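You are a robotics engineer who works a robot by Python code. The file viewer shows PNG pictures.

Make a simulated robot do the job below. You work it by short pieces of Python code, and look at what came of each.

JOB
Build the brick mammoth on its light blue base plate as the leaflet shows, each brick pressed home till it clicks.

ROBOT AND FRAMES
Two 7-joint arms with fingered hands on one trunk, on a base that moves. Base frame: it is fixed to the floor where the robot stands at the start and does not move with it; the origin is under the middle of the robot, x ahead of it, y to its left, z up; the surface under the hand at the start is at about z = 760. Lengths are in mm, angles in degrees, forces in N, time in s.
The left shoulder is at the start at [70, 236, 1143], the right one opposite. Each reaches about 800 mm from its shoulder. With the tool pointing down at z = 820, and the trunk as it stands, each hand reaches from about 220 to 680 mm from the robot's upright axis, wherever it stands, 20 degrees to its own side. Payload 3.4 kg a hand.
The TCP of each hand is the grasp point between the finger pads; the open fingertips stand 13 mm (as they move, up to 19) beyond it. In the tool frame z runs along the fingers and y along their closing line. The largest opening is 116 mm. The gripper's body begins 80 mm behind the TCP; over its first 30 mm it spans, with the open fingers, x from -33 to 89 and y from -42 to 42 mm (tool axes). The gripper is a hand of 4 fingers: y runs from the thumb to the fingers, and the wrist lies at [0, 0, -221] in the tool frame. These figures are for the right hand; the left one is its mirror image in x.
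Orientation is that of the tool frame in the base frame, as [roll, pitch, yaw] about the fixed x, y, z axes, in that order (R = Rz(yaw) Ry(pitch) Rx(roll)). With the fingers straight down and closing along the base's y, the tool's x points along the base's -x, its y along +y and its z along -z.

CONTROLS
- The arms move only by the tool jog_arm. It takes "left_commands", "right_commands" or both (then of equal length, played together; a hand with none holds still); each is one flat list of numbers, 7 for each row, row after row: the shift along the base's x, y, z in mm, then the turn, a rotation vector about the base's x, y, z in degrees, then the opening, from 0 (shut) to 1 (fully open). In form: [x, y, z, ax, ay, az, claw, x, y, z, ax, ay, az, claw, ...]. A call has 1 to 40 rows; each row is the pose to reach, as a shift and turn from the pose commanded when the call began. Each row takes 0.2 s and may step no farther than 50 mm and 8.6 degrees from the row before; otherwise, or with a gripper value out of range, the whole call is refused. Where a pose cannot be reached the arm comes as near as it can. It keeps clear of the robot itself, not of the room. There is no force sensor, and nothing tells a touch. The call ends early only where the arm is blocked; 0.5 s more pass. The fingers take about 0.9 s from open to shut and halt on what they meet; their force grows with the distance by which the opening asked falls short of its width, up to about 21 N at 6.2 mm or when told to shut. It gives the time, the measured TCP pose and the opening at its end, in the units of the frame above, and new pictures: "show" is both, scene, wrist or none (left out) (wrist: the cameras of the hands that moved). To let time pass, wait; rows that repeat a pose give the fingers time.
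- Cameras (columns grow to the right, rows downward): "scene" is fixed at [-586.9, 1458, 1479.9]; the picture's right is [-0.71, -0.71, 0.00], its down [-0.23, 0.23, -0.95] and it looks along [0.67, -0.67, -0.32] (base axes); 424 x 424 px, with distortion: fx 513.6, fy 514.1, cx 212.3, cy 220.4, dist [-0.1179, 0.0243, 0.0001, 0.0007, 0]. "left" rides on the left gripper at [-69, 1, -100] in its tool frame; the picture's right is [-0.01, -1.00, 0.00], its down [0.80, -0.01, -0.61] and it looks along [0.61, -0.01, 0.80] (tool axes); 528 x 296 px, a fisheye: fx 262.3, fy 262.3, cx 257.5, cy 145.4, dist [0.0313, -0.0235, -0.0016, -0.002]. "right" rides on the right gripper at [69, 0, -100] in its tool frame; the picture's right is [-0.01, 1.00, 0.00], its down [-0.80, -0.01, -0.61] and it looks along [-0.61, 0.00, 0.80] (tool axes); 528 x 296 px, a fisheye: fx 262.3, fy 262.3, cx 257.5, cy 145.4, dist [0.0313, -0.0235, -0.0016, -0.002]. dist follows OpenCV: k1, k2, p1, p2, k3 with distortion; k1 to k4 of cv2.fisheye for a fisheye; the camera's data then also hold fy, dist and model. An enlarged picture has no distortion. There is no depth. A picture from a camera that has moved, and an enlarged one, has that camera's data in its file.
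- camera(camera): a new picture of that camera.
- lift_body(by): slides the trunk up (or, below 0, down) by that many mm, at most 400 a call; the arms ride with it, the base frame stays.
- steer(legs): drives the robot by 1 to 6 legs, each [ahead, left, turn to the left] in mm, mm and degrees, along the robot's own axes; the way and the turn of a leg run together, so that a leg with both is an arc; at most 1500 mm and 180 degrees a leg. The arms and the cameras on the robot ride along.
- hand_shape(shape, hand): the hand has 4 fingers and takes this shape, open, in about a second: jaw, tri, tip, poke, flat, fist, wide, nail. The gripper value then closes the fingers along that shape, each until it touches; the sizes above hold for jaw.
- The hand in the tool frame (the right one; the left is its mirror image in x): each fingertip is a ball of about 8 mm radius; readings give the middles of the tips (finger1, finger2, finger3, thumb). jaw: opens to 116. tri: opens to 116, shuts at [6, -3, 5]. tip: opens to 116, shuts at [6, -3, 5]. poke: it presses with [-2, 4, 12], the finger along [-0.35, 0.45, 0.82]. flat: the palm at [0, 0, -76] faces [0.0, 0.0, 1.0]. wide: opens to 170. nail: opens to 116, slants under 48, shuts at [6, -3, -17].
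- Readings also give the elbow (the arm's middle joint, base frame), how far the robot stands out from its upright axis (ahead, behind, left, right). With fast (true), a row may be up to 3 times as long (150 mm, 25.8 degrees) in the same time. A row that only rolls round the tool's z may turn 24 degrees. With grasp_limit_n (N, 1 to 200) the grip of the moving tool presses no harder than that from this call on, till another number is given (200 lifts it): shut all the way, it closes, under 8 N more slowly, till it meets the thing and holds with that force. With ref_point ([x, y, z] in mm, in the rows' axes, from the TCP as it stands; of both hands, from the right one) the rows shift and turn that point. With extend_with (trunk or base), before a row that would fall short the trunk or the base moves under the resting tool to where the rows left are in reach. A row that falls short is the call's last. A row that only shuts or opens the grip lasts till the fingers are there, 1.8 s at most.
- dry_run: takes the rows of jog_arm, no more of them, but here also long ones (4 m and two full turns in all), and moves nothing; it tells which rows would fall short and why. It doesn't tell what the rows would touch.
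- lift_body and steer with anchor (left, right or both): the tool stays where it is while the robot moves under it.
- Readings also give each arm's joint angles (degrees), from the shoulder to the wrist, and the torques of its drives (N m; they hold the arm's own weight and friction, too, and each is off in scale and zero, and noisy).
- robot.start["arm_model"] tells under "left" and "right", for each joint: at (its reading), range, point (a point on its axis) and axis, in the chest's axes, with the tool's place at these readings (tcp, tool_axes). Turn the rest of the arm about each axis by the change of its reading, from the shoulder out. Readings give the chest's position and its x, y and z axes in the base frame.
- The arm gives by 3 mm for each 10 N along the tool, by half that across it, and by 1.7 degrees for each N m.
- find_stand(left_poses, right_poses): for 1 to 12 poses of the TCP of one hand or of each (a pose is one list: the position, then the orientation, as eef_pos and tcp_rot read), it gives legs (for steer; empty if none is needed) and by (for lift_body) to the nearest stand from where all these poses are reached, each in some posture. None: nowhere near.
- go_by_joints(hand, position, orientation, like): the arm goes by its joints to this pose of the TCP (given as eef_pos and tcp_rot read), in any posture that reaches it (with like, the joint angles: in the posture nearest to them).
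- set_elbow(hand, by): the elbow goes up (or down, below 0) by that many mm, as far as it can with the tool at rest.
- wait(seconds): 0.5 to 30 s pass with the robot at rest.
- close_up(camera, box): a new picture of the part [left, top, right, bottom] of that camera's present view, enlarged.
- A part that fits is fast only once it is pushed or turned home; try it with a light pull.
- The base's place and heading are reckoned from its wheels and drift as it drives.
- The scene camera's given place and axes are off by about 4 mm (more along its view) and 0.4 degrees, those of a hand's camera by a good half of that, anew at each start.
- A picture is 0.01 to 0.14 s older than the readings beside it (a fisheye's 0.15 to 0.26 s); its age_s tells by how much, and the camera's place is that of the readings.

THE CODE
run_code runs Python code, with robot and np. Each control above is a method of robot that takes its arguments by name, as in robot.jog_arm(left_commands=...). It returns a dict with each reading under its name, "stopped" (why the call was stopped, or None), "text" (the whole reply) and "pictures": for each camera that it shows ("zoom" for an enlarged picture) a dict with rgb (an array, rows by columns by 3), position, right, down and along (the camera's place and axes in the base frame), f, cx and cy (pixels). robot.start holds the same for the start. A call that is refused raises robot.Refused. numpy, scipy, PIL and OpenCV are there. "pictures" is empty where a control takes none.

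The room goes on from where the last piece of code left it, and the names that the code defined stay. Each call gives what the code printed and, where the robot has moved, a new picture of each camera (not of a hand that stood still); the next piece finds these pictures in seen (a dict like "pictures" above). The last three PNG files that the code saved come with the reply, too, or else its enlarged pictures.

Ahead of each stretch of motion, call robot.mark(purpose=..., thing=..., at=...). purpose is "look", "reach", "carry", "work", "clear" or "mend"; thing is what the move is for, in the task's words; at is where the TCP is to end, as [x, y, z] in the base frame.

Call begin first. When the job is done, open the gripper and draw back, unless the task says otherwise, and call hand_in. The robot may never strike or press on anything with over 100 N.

Request:
begin()

```text
The code runs in /workdir/runs/start0.
time_s: 0.0
left_eef_pos: [337.5, 334.2, 1044.8]
left_tcp_rot: [-180.0, -0.1, 179.9]
left_width: 116.0
left_shape: jaw
left_fingertips: [[-18.9, 65.8, 4.8], [19.0, 66.2, 5.1], [18.8, -66.4, 6.0], [-18.6, -65.5, 5.3]]
left_joint angles: [49.5, 82.5, -21.8, 127.5, -76.3, 114.9, -44.9]
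left_joint torques: [4.47, 3.6, 5.71, -0.67, -0.06, -0.05, 0.04]
left_elbow: [125.0, 506.9, 1132.8]
right_eef_pos: [570.0, -13.5, 1009.8]
right_tcp_rot: [-179.9, 0.1, 179.9]
right_width: 115.5
right_shape: jaw
right_fingertips: [[18.9, 66.9, 5.0], [-19.5, 65.5, 5.4], [-19.5, -65.9, 5.0], [20.3, -66.2, 4.8]]
right_joint angles: [93.9, 0.8, -76.0, 47.9, -96.7, 102.9, 136.9]
right_joint torques: [13.68, 0.44, 4.22, 1.23, -0.03, 0.14, 0.11]
right_elbow: [343.3, -211.5, 1168.6]
trunk travel left (down, up): [-650.0, 290.0]
robot x, y, heading: [-0.8, -2.9, 0.2]
stands out: [620.0, 263.0, 577.0, 293.0]
chest position: [3.3, 1.7, 1144.1]
chest axes: [[1.0, 0.0, -0.0027], [0.0, 1.0, -0.0014], [0.0027, 0.0014, 1.0]]
at 0 s; pictures: scene, right, left
```

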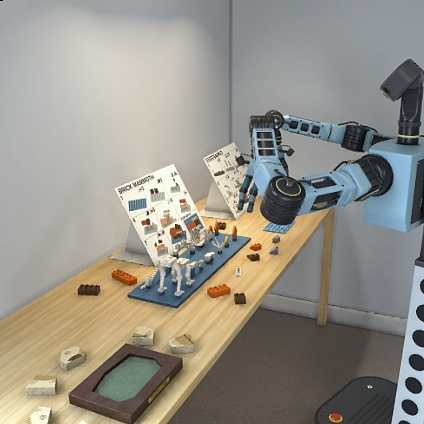

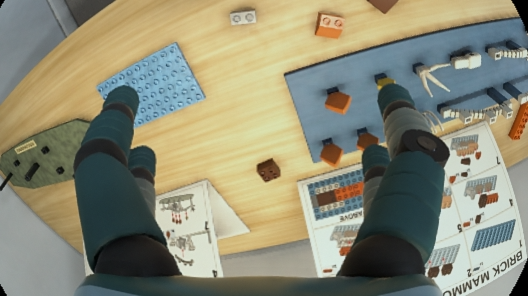

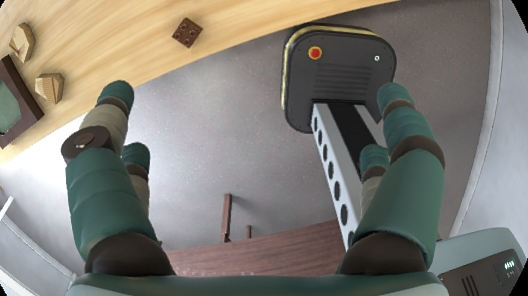

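```python
from PIL import Image
import os
print(os.getcwd())
print(robot.start.keys())
for k,v in robot.start['pictures'].items():
    print(k,{a:(b if a!='rgb' else b.shape) for a,b in v.items()})
print(robot.start['arm_model'])
r=robot.close_up(camera='scene',box=[105,155,215,265])
Image.fromarray(r['pictures']['zoom']['rgb']).save('a.png')
print(r['text'])
r=robot.close_up(camera='scene',box=[190,200,300,310])
Image.fromarray(r['pictures']['zoom']['rgb']).save('b.png')
r=robot.close_up(camera='scene',box=[70,220,200,350])
Image.fromarray(r['pictures']['zoom']['rgb']).save('c.png')
```

```text
/workdir/runs/start0
dict_keys(['stopped', 'text', 'time_s', 'left_eef_pos', 'left_tcp_rot', 'left_width', 'left_shape', 'left_fingertips', 'left_joint angles', 'left_joint torques', 'left_elbow', 'right_eef_pos', 'right_tcp_rot', 'right_width', 'right_shape', 'right_fingertips', 'right_joint angles', 'right_joint torques', 'right_elbow', 'trunk travel left (down, up)', 'robot x, y, heading', 'stands out', 'chest position', 'chest axes', 'pictures', 'arm_model'])
scene {'position': array([-586.9, 1458. , 1479.9]), 'right': array([-0.7066, -0.7076,  0.    ]), 'down': array([-0.2286,  0.2283, -0.9464]), 'along': array([ 0.6696, -0.6687, -0.3231]), 'f': 513.6, 'cx': 212.3, 'cy': 220.4, 'fy': 514.1, 'dist': array([-1.179e-01,  2.430e-02,  1.000e-04,  7.000e-04,  0.000e+00]), 'model': 'radial', 'age_s': 0.048, 'rgb': (424, 424, 3)}
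right {'position': array([ 500.4,  -12.7, 1110.4]), 'right': array([ 9.400e-03,  9.999e-01, -2.000e-04]), 'down': array([ 0.7948, -0.0074,  0.6069]), 'along': array([ 0.6069, -0.0059, -0.7948]), 'f': 262.3, 'cx': 257.5, 'cy': 145.4, 'fy': 262.3, 'dist': array([ 0.0313, -0.0235, -0.0016, -0.002 ]), 'model': 'fisheye', 'age_s': 0.217, 'rgb': (296, 528, 3)}
left {'position': array([ 406.1,  334.9, 1144.6]), 'right': array([ 0.0088, -1.    ,  0.0018]), 'down': array([-0.7941, -0.006 ,  0.6077]), 'along': array([-0.6077, -0.0068, -0.7941]), 'f': 262.3, 'cx': 257.5, 'cy': 145.4, 'fy': 262.3, 'dist': array([ 0.0313, -0.0235, -0.0016, -0.002 ]), 'model': 'fisheye', 'age_s': 0.191, 'rgb': (296, 528, 3)}
{'left': {'at': [49.46, 82.47, -21.75, 127.53, -76.26, 114.94, -44.92], 'range': [[-66.0, 170.0], [-23.0, 147.0], [-147.0, 147.0], [2.0, 144.0], [-164.0, 164.0], [-115.0, 115.0], [-172.0, 172.0]], 'point': [[66.9, 167.5, 0.5], [66.9, 234.4, 0.6], [75.1, 315.8, -6.2], [119.5, 504.2, -8.8], [199.2, 463.4, 38.6], [330.9, 330.7, 125.9], [331.2, 330.8, 70.9]], 'axis': [[0.0, -1.0, -0.0014], [0.648, -0.0011, 0.7617], [-0.0998, -0.9915, 0.0835], [0.4612, -0.1205, -0.8791], [-0.6384, 0.6431, -0.423], [0.7082, 0.706, 0.0047], [-0.0045, -0.0022, 1.0]], 'slides': [False, False, False, False, False, False, False], 'tcp': [331.9, 331.2, -95.5], 'tool_axes': [[-1.0, 0.0001, -0.0045], [0.0001, 1.0, 0.0022], [0.0045, 0.0022, -1.0]]}, 'right': {'at': [93.86, 0.75, -75.97, 47.85, -96.72, 102.91, 136.87], 'range': [[-66.0, 170.0], [-23.0, 147.0], [-147.0, 147.0], [2.0, 144.0], [-164.0, 164.0], [-115.0, 115.0], [-172.0, 172.0]], 'point': [[66.9, -170.8, 0.0], [66.9, -237.7, -0.1], [148.8, -238.8, 5.7], [339.6, -213.6, 26.1], [425.6, -163.5, 45.0], [563.1, -17.0, 92.1], [563.3, -16.9, 37.1]], 'axis':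 [[0.0, -1.0, -0.0014], [0.0701, 0.0014, -0.9975], [0.9975, -0.0133, 0.07], [-0.0712, -0.2438, 0.9672], [0.6662, 0.7101, 0.228], [-0.729, 0.6846, -0.0021], [0.0047, 0.0019, -1.0]], 'slides': [False, False, False, False, False, False, False], 'tcp': [564.1, -16.6, -129.3], 'tool_axes': [[-1.0, 0.0012, -0.0047], [0.0012, 1.0, 0.0019], [0.0047, 0.0019, -1.0]]}}
3.83 times; it has an f, cx and cy of its own
at 0 s; pictures: a.png, b.png, c.png
```

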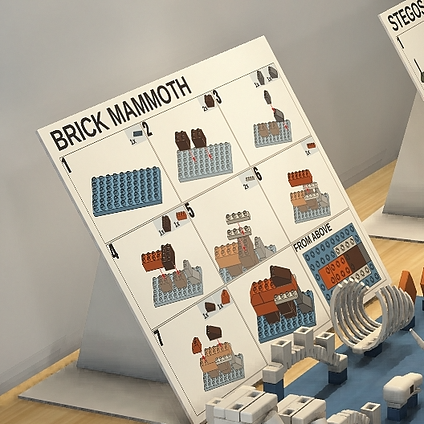

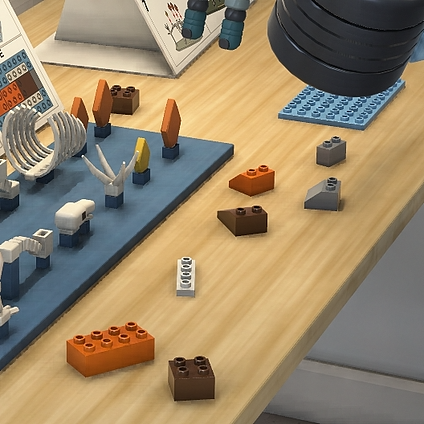

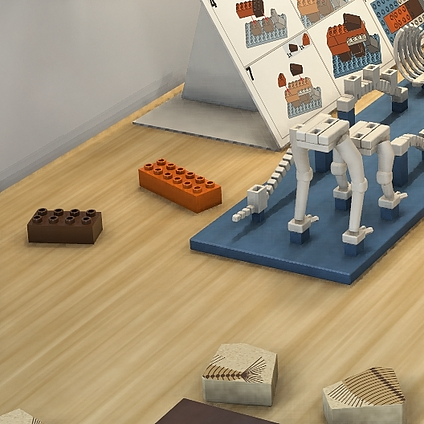

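```python
def zoom(cam,box,name=None,up=2):
    r=robot.close_up(camera=cam,box=box)
    p=r['pictures']['zoom']
    if name:
        im=Image.fromarray(p['rgb'])
        im=im.resize((im.width*up,im.height*up),Image.LANCZOS)
        im.save(name)
    return p
zoom('scene',[118,175,168,225],'a.png')
zoom('scene',[152,168,202,218],'b.png')
zoom('scene',[132,200,182,250],'c.png')
```

```text
at 0 s; pictures: a.png, b.png, c.png
```

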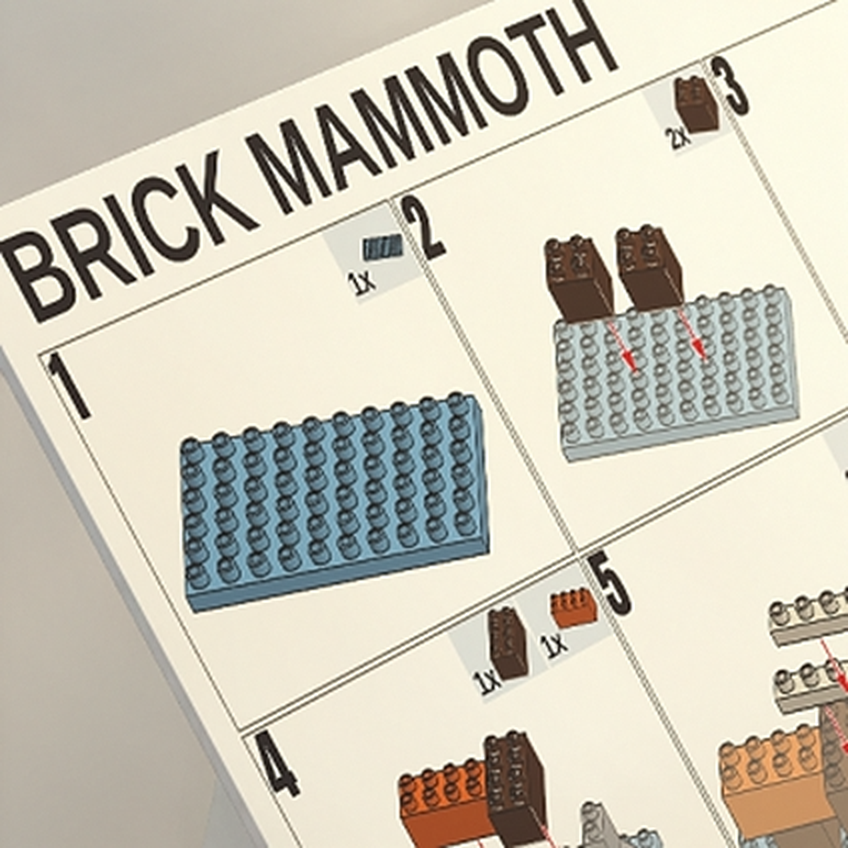

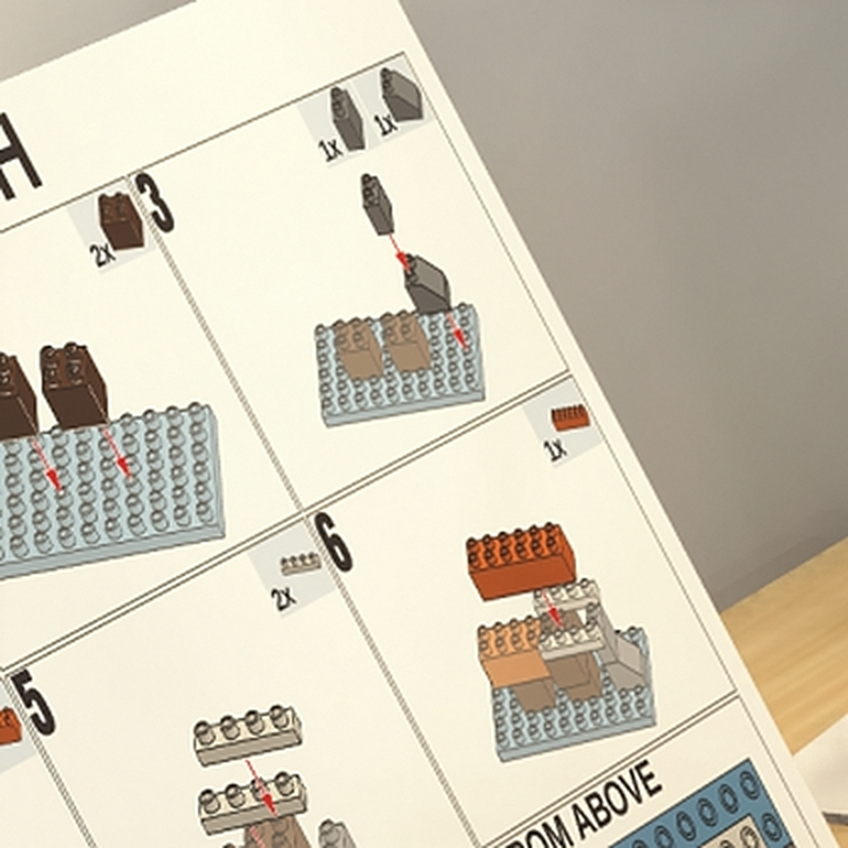

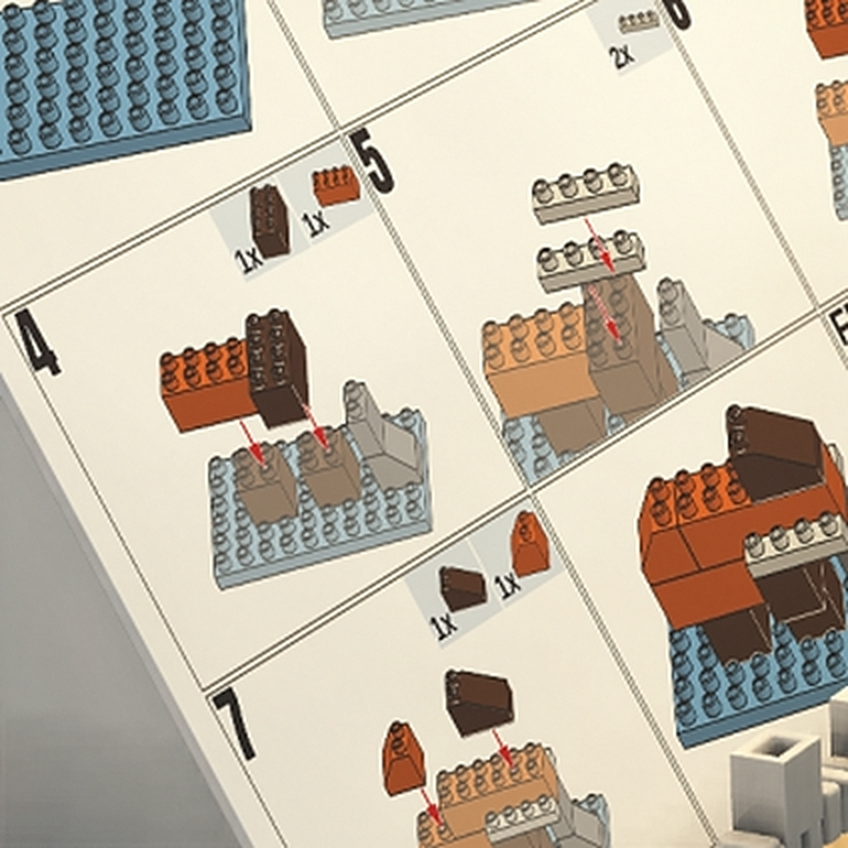

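```python
import cv2
def proj(p,P):
    P=np.atleast_2d(np.asarray(P,float))-p['position']
    x=P@p['right'];y=P@p['down'];z=P@p['along']
    m=p.get('model',None)
    if m=='fisheye':
        r=np.hypot(x,y);th=np.arctan2(r,z);k=p['dist']
        td=th*(1+k[0]*th**2+k[1]*th**4+k[2]*th**6+k[3]*th**8)
        s=td/np.maximum(r,1e-9)
        return np.c_[p['cx']+p['f']*x*s,p['cy']+p.get('fy',p['f'])*y*s]
    a=x/z;b=y/z
    if m=='radial':
        k1,k2,p1,p2,k3=p['dist'];r2=a*a+b*b;g=1+k1*r2+k2*r2*r2+k3*r2**3
        a,b=a*g+2*p1*a*b+p2*(r2+2*a*a),b*g+p1*(r2+2*b*b)+2*p2*a*b
    return np.c_[p['cx']+p['f']*a,p['cy']+p.get('fy',p['f'])*b]
def ray(p,uv):
    uv=np.atleast_2d(np.asarray(uv,float))
    m=p.get('model',None)
    a=(uv[:,0]-p['cx'])/p['f'];b=(uv[:,1]-p['cy'])/p.get('fy',p['f'])
    if m=='fisheye':
        td=np.hypot(a,b);th=td.copy();k=p['dist']
        for i in range(20):
            th=td/(1+k[0]*th**2+k[1]*th**4+k[2]*th**6+k[3]*th**8)
        s=np.sin(th)/np.maximum(td,1e-9)
        d=np.c_[a*s,b*s,np.cos(th)]
    else:
        if m=='radial':
            K=np.array([[p['f'],0,p['cx']],[0,p['fy'],p['cy']],[0,0,1]])
            u=cv2.undistortPoints(uv.reshape(-1,1,2),K,p['dist']).reshape(-1,2)
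            a,b=u[:,0],u[:,1]
        d=np.c_[a,b,np.ones_like(a)]
    D=d[:,:1]*p['right']+d[:,1:2]*p['down']+d[:,2:]*p['along']
    return D/np.linalg.norm(D,axis=1,keepdims=True)
def onz(p,uv,z):
    D=ray(p,uv);t=(z-p['position'][2])/D[:,2]
    return p['position']+D*t[:,None]
z=zoom('scene',[118,175,188,245])
print({a:(b if a!='rgb' else b.shape) for a,b in z.items()})
z=zoom('right',[290,120,528,296],'a.png')
print({a:(b if a!='rgb' else b.shape) for a,b in z.items()})
z=zoom('right',[290,160,390,240],'b.png')
z=zoom('right',[80,20,230,140],'c.png')
```

```text
{'position': array([-586.9, 1458. , 1479.9]), 'right': array([-0.7066, -0.7076,  0.    ]), 'down': array([-0.2286,  0.2283, -0.9464]), 'along': array([ 0.6696, -0.6687, -0.3231]), 'f': 3086.8, 'cx': 570.0, 'cy': 274.7, 'age_s': 0.048, 'rgb': (424, 424, 3)}
{'position': array([ 500.4,  -12.7, 1110.4]), 'right': array([ 9.400e-03,  9.999e-01, -2.000e-04]), 'down': array([ 0.7948, -0.0074,  0.6069]), 'along': array([ 0.6069, -0.0059, -0.7948]), 'f': 229.4, 'cx': 35.8, 'cy': 35.8, 'age_s': 0.217, 'rgb': (528, 528, 3)}
at 0 s; pictures: a.png, b.png, c.png
```

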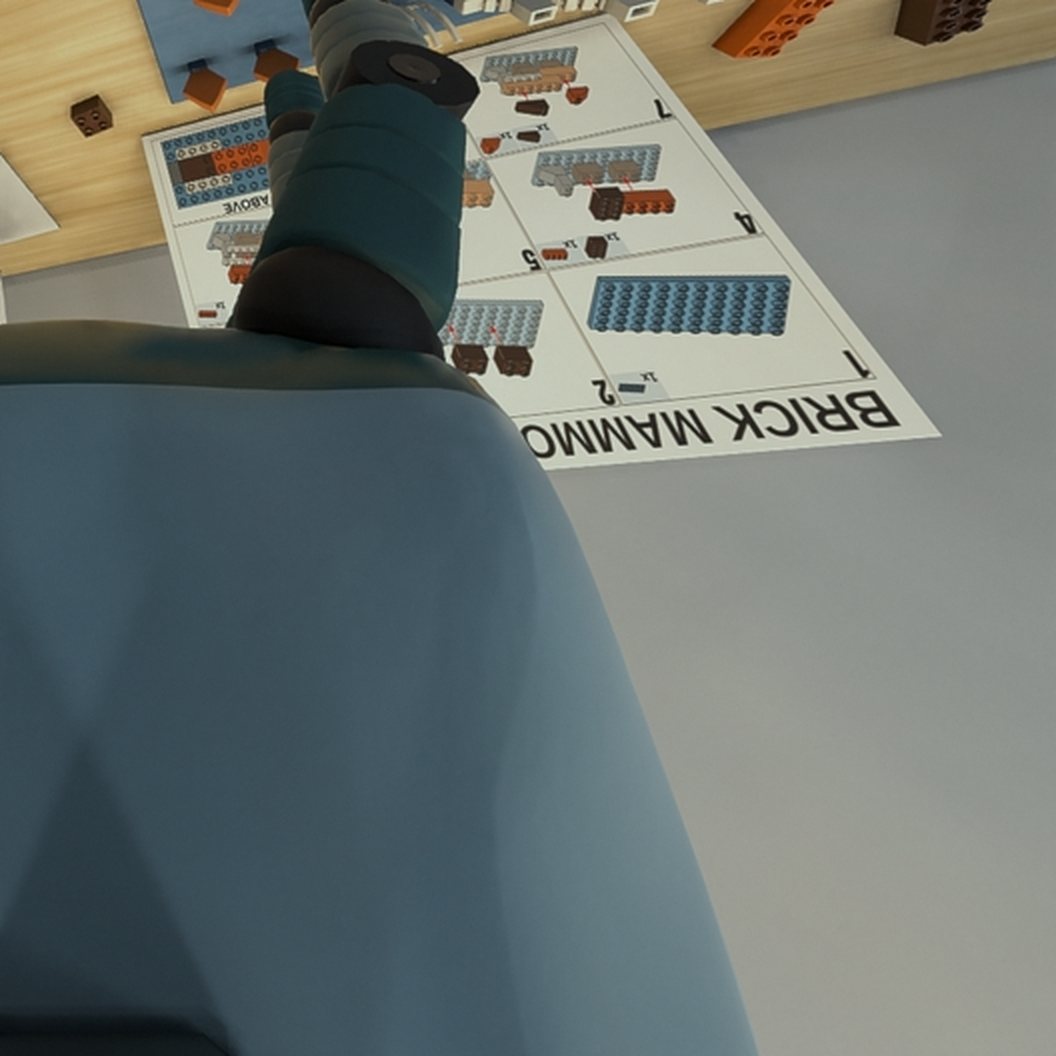

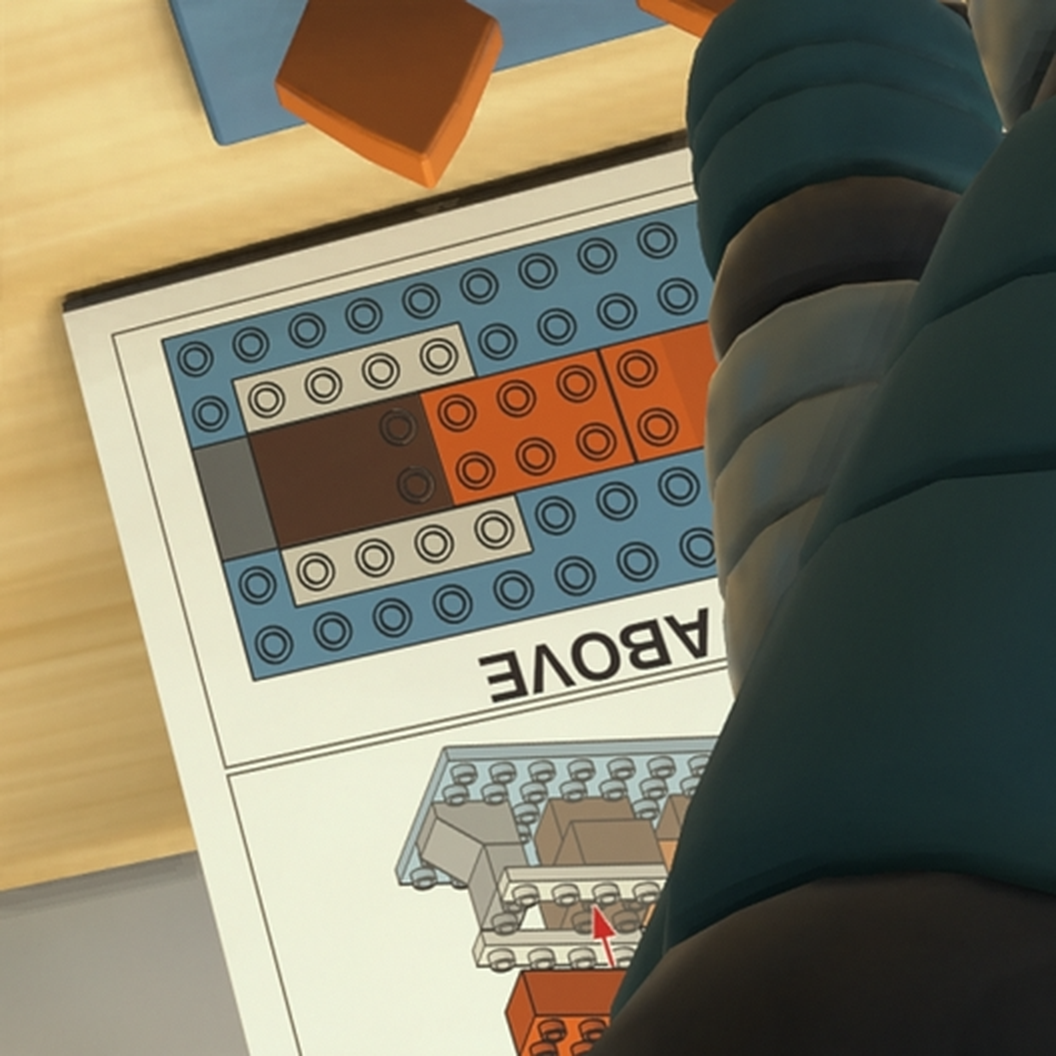

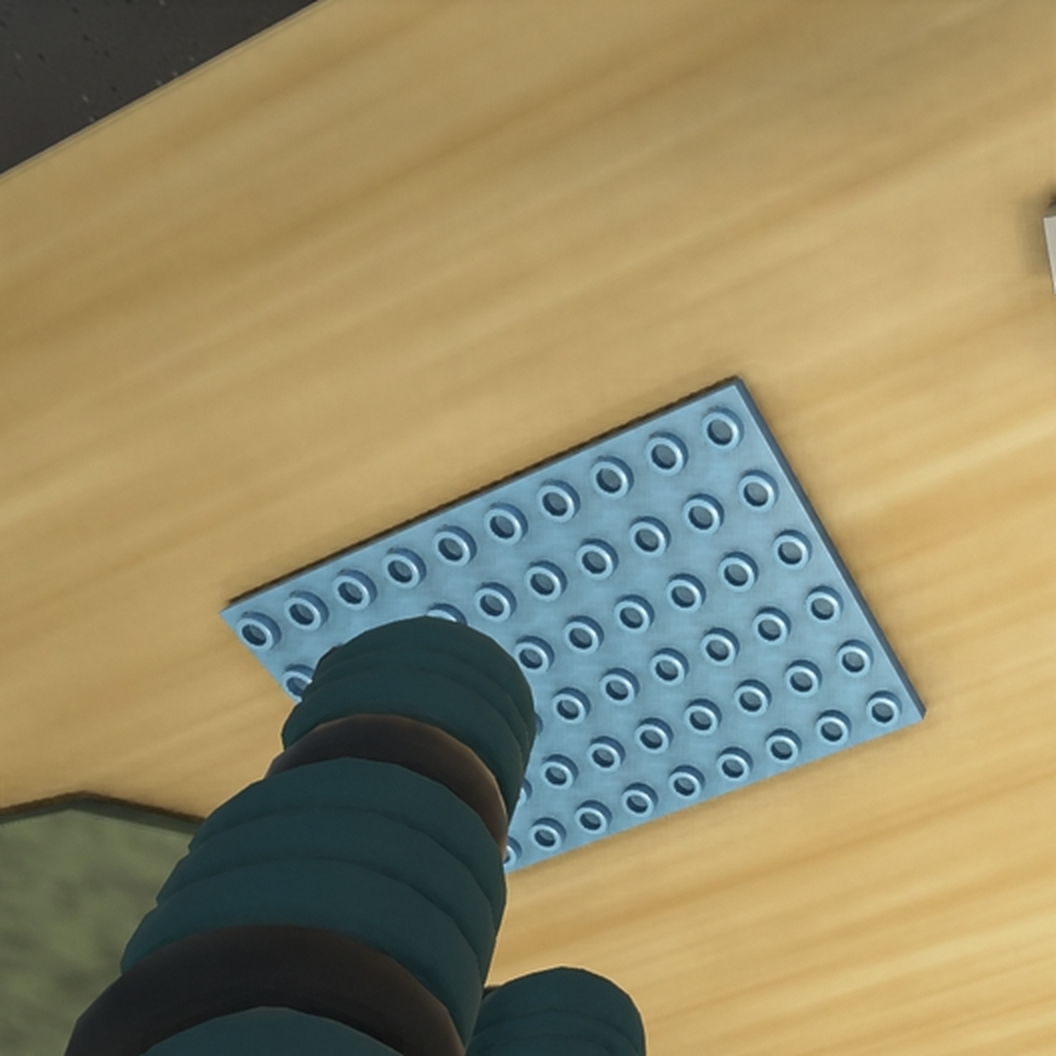

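```python
S=robot.start['pictures']['scene']
# undistorted super-res mosaic of the scene cam
def mosaic(cam,box,step=60,size=70):
    tiles=[]
    l,t,r_,b=box
    for y in np.arange(t,b,step):
        for x in np.arange(l,r_,step):
            tiles.append(zoom(cam,[int(x),int(y),int(x+size),int(y+size)]))
    return tiles
def sample(tiles,P):
    sh=P.shape[:-1];P=P.reshape(-1,3)
    out=np.zeros((len(P),3),np.uint8);best=np.full(len(P),-1.0)
    for t in tiles:
        uv=proj(t,P);h,w=t['rgb'].shape[:2]
        sc=np.minimum(np.minimum(uv[:,0],w-1-uv[:,0]),np.minimum(uv[:,1],h-1-uv[:,1]))
        sc[((P-t['position'])@t['along'])<0]=-1
        m=sc>np.maximum(best,0)
        if m.any():
            im=cv2.remap(t['rgb'],uv[:,0].reshape(sh).astype(np.float32),uv[:,1].reshape(sh).astype(np.float32),cv2.INTER_CUBIC).reshape(-1,3)
            out[m]=im[m];best[m]=sc[m]
    return out.reshape(sh+(3,))
LT=mosaic('scene',[108,158,220,275],step=55)
print(len(LT))
za=zoom('scene',[105,155,215,265])
# corners in a.png(first): TL(36,130) TR(264,36) BR(?)
R0=robot.start['pictures']['right']
zr=zoom('right',[290,120,528,296])
def tri(obs):
    A=np.zeros((3,3));b=np.zeros(3)
    L=[]
    for p,uv in obs:
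        d=ray(p,uv)[0];M=np.eye(3)-np.outer(d,d);A+=M;b+=M@p['position'];L.append((M,p['position']))
    X=np.linalg.solve(A,b)
    return X,[round(float(np.linalg.norm(M@(X-c))),2) for M,c in L]
TL,e=tri([(za,[36,130]),(zr,[941/2,436/2])]);print(TL,e)
P1,e=tri([(za,[60,158]),(zr,[876/2,378/2])]);print(P1,e)
```

```text
9
[ 843.79841498  503.53511083 1021.64956539] [3.04, 3.04]
[831.46242399 488.57031338 995.3045843 ] [3.1, 3.1]
at 0 s; pictures: 020_zoom.png, 021_zoom.png, 022_zoom.png
```

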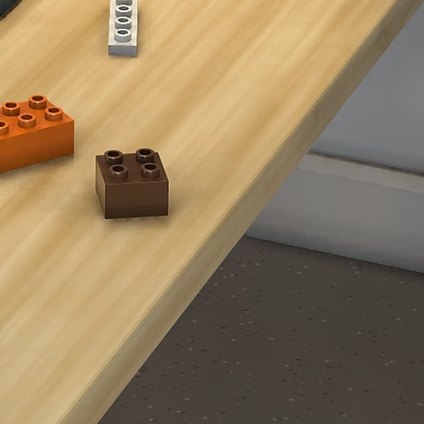

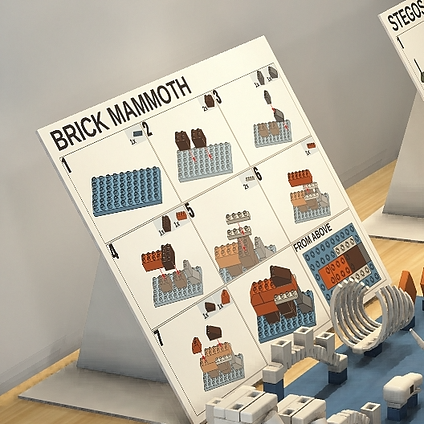

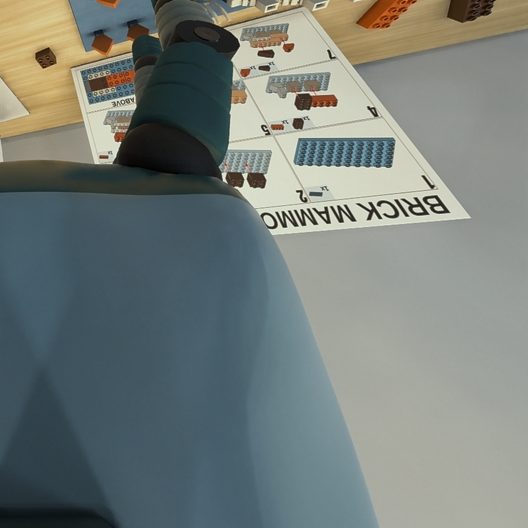

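```python
H=cv2.getPerspectiveTransform(np.float32([[0,0],[3,0],[3,2],[0,2]]),np.float32([[60,158],[275,63],[347,208],[150,330]]))
def leaf(x0,y0,x1,y1,W=1200,asp=0.8):
    Hh=int(W*(y1-y0)/(x1-x0)*asp)
    X,Y=np.meshgrid(np.linspace(x0,x1,W),np.linspace(y0,y1,Hh))
    uv=cv2.perspectiveTransform(np.stack([X,Y],-1).reshape(-1,1,2),H).reshape(-1,2)
    P=za['position']+ray(za,uv)*1500
    return sample(LT,P.reshape(Hh,W,3))
Image.fromarray(leaf(-.1,-.1,3.1,3.1,1500)).save('a.png')
Image.fromarray(leaf(1,0,3,1,1500)).save('b.png')
Image.fromarray(leaf(0,1,2,2,1500)).save('c.png')
```

```text
at 0 s; pictures: a.png, b.png, c.png
```

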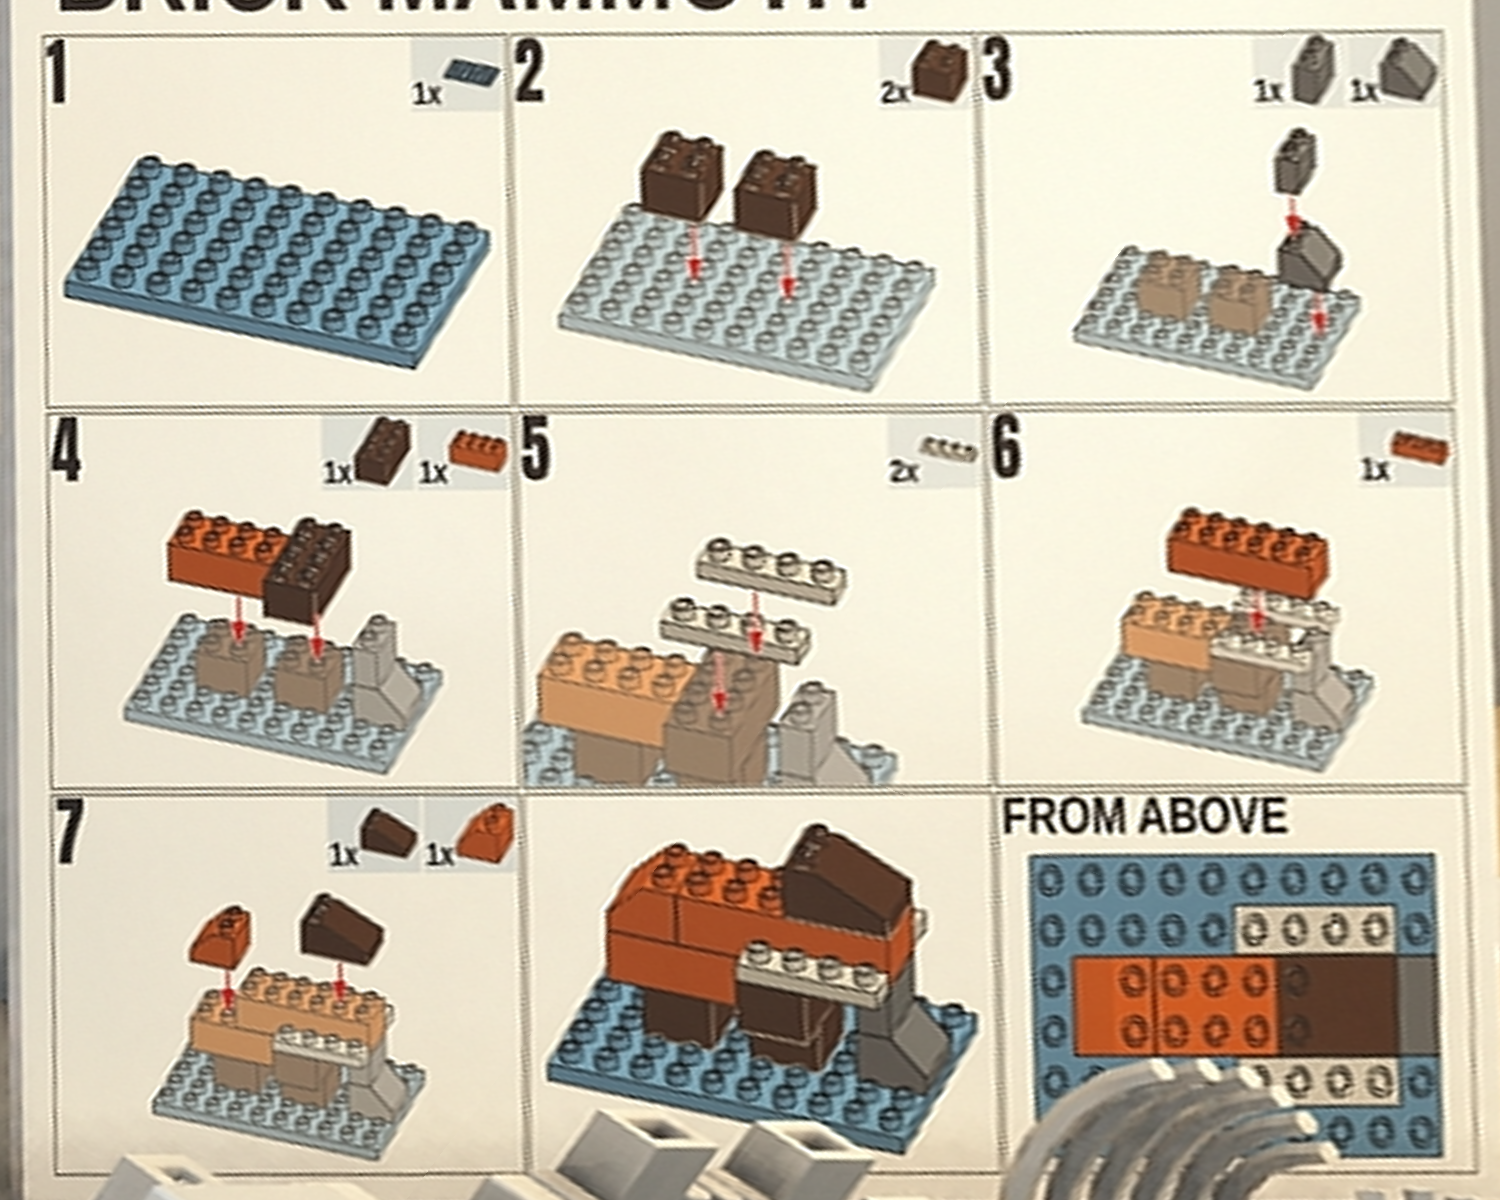

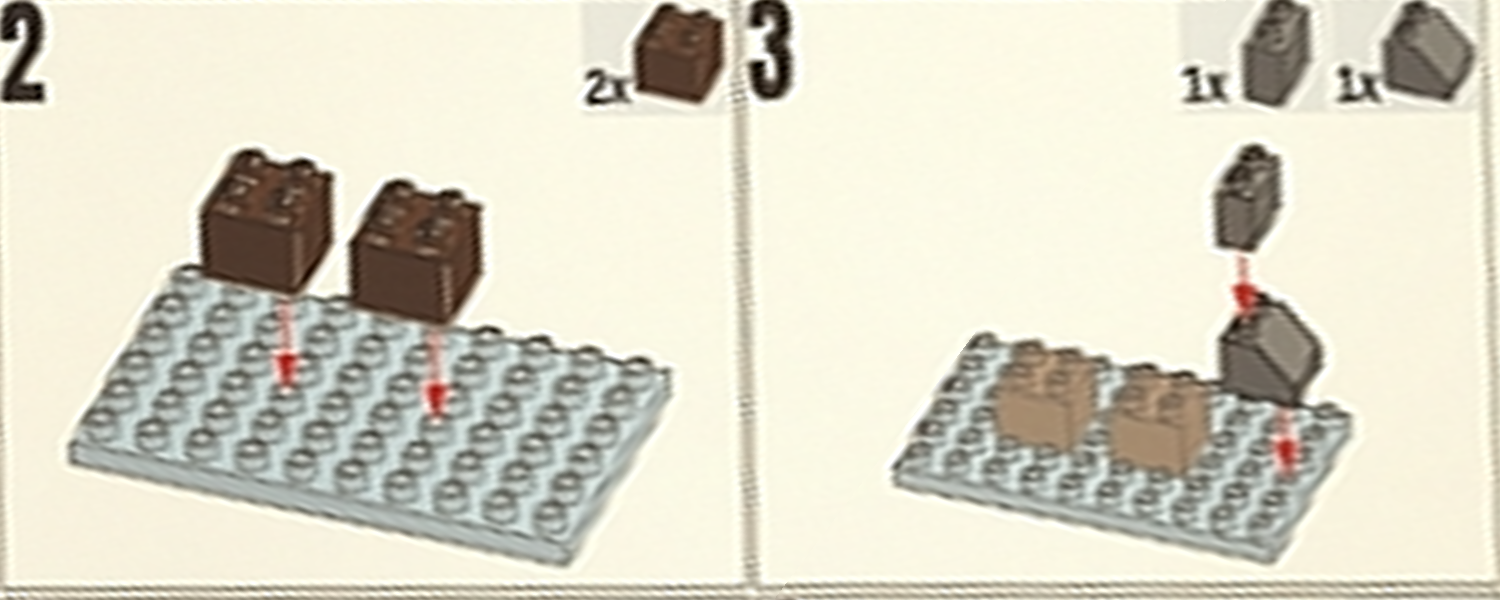

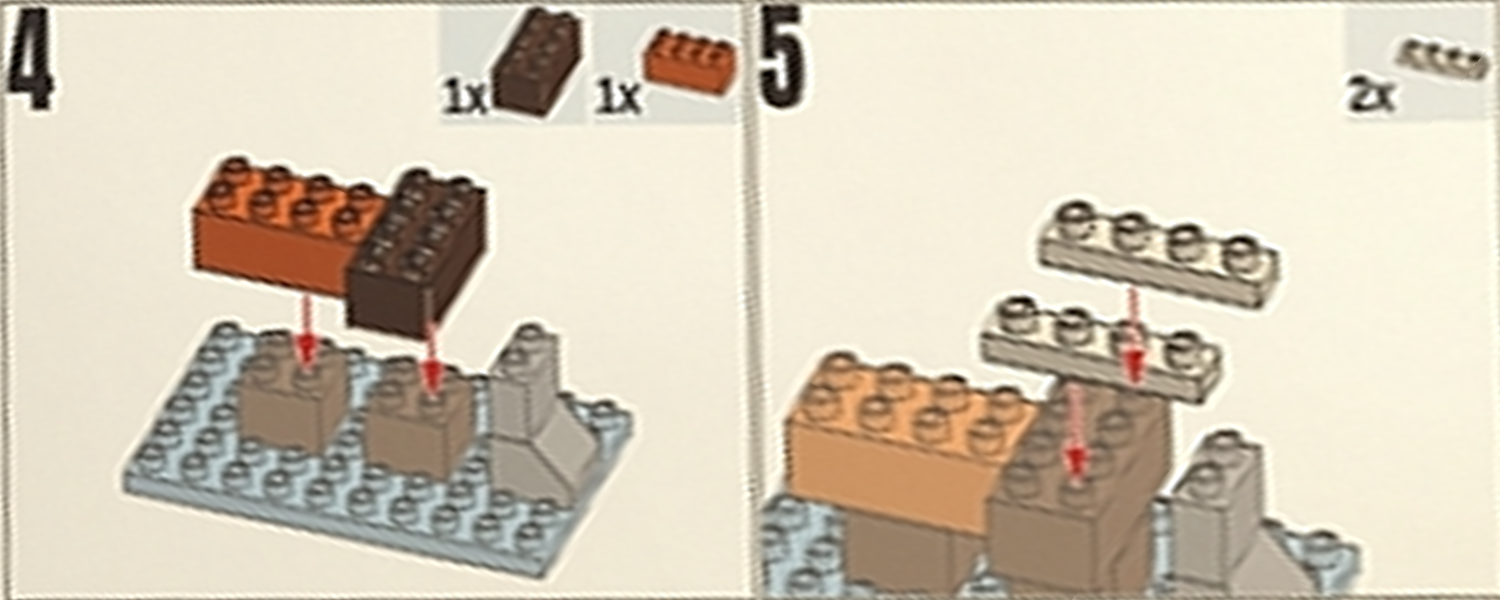

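```python
from PIL import ImageDraw
def ortho(tiles,x0,x1,y0,y1,z,s=1.0,grid=50,name=None):
    # image up = +x, image left = +y
    xs=np.arange(x1,x0,-1/s);ys=np.arange(y1,y0,-1/s)
    Y,X=np.meshgrid(ys,xs)
    im=sample(tiles,np.stack([X,Y,np.full_like(X,z)],-1))
    I=Image.fromarray(im);d=ImageDraw.Draw(I)
    if grid:
        for x in np.arange(np.ceil(x0/grid)*grid,x1,grid):
            v=(x1-x)*s;d.line([(0,v),(12,v)],fill=(255,0,0));d.text((14,v-5),str(int(x)),fill=(255,0,0))
            for y in np.arange(np.ceil(y0/grid)*grid,y1,grid):
                u=(y1-y)*s;d.line([(u-3,v),(u+3,v)],fill=(255,0,0));d.line([(u,v-3),(u,v+3)],fill=(255,0,0))
        for y in np.arange(np.ceil(y0/grid)*grid,y1,grid):
            u=(y1-y)*s;d.line([(u,0),(u,12)],fill=(255,0,0));d.text((u-8,14),str(int(y)),fill=(255,0,0))
    if name:I.save(name)
    return I
ST=mosaic('scene',[50,190,330,350],step=55)
RT=mosaic('right',[0,0,500,260],step=62,size=88)
ortho(ST,350,1050,-600,900,760,1.0,100,'a.png')
ortho(RT,350,1050,-600,900,760,1.0,100,'b.png')
L0=robot.start['pictures']['left']
ortho([L0],100,800,-300,1200,760,1.0,100,'c.png')
```

```text
Traceback (most recent call last):
  File "code6", line 19, in <module>
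    RT=mosaic('right',[0,0,500,260],step=62,size=88)
  File "code4", line 9, in mosaic
    tiles.append(zoom(cam,[int(x),int(y),int(x+size),int(y+size)]))
                 ~~~~^^^^^^^^^^^^^^^^^^^^^^^^^^^^^^^^^^^^^^^^^^^^^
  File "code2", line 3, in zoom
    r=robot.close_up(camera=cam,box=box)
Refused: 584 is not a number from 0 to 528
at 0 s; pictures: 046_zoom.png, 047_zoom.png, 048_zoom.png
```

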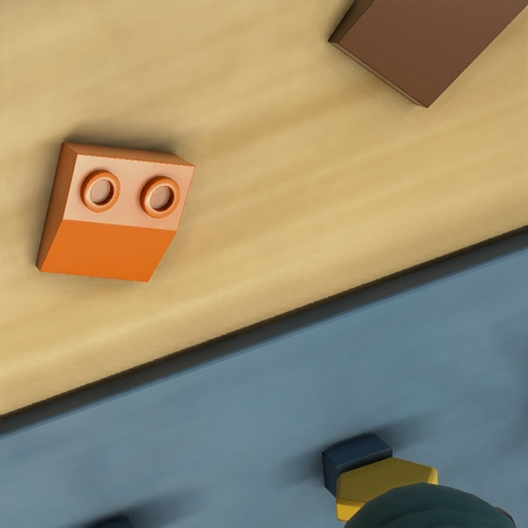

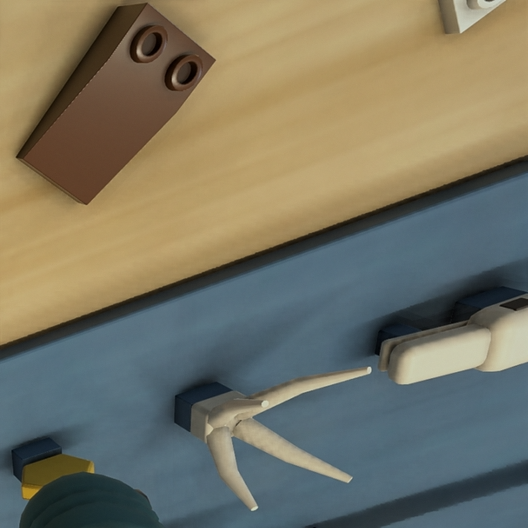

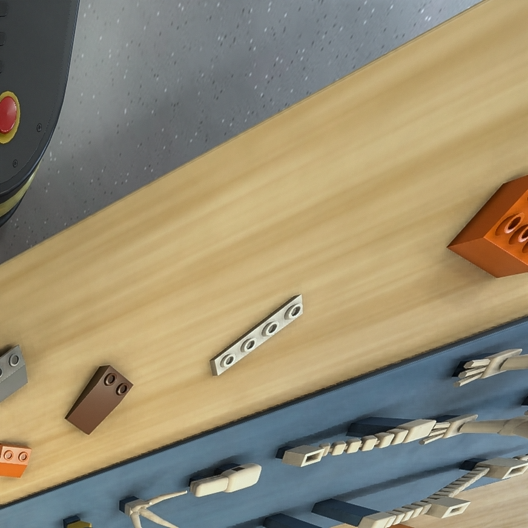

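```python
def mosaic(cam,box,step=60,size=70):
    tiles=[];W,Hh=(424,424) if cam=='scene' else (528,296)
    l,t,r_,b=box
    for y in np.arange(t,b,step):
        for x in np.arange(l,r_,step):
            x=min(x,W-size);y=min(y,Hh-size)
            tiles.append(zoom(cam,[int(x),int(y),int(x+size),int(y+size)]))
    return tiles
RT=mosaic('right',[0,0,500,260],step=62,size=88)
ortho(ST,350,1050,-600,900,760,1.0,100,'a.png')
ortho(RT,350,1050,-600,900,760,1.0,100,'b.png')
L0=robot.start['pictures']['left']
ortho([L0],100,800,-300,1200,760,1.0,100,'c.png')
```

```text
at 0 s; pictures: a.png, b.png, c.png
```

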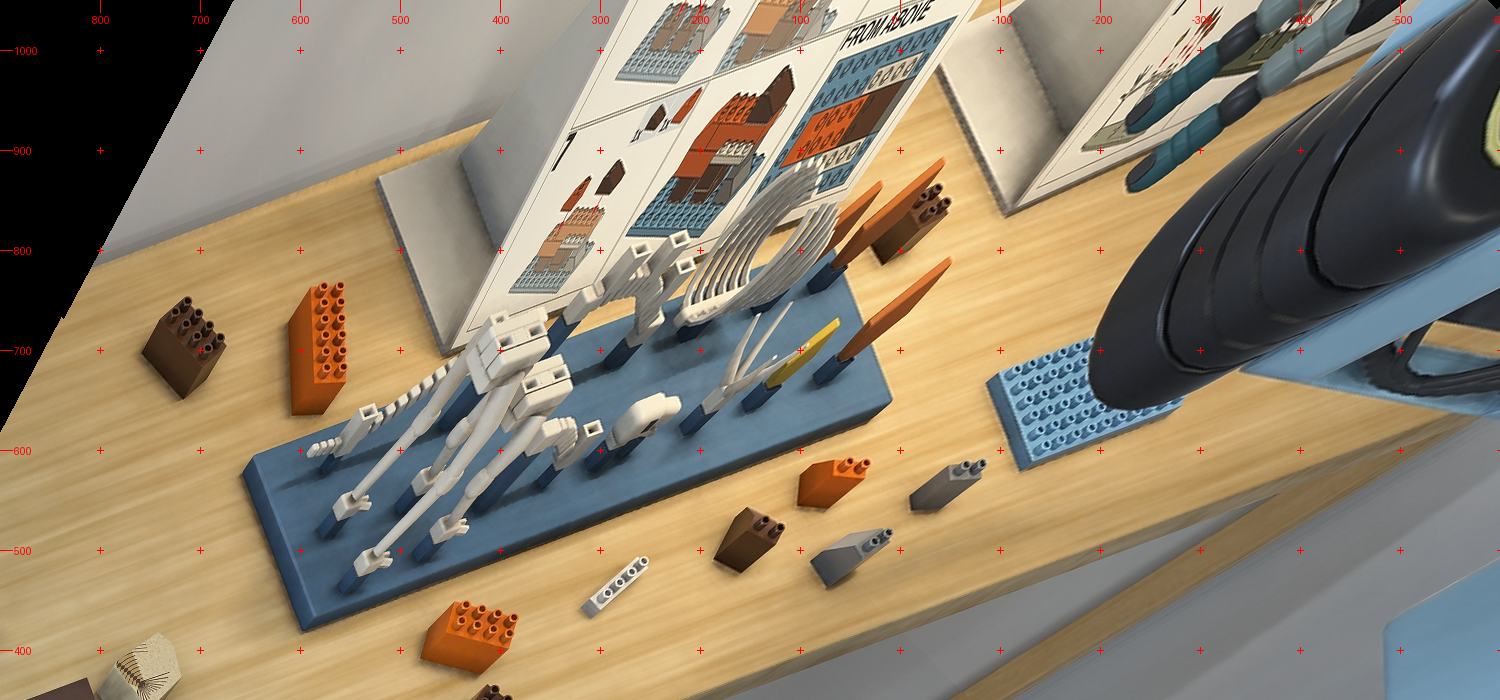

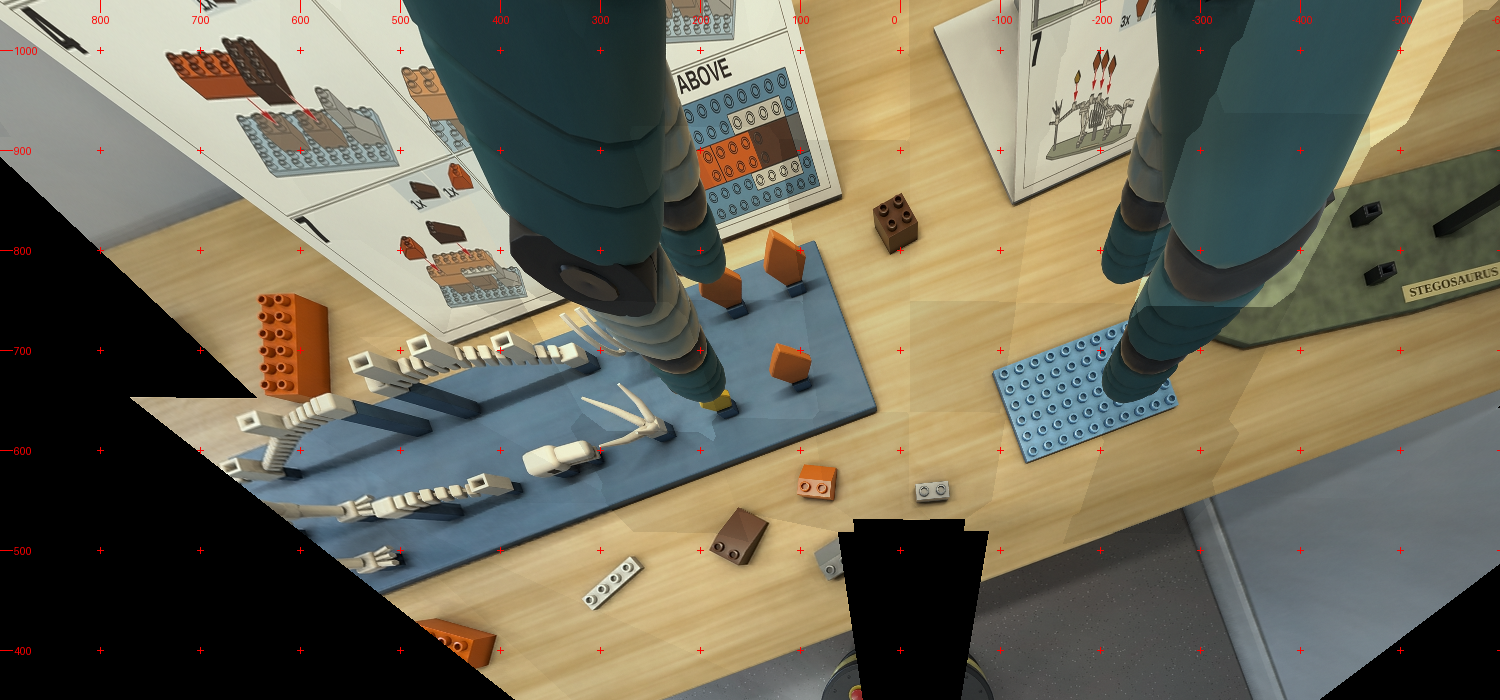

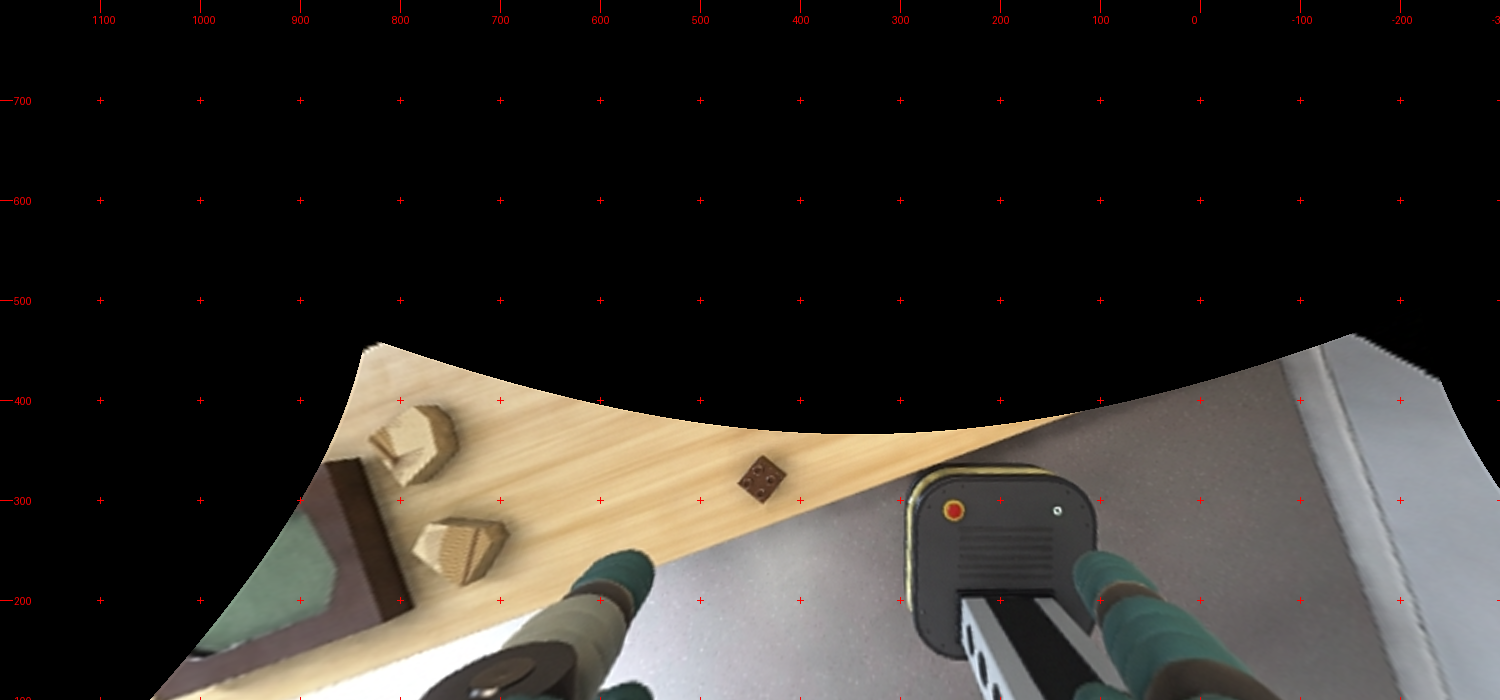

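```python
zoom('scene',[0,250,174,424],'a.png')
zoom('scene',[215,170,335,290],'b.png')
zoom('right',[0,80,160,240],'c.png')
```

```text
at 0 s; pictures: a.png, b.png, c.png
```

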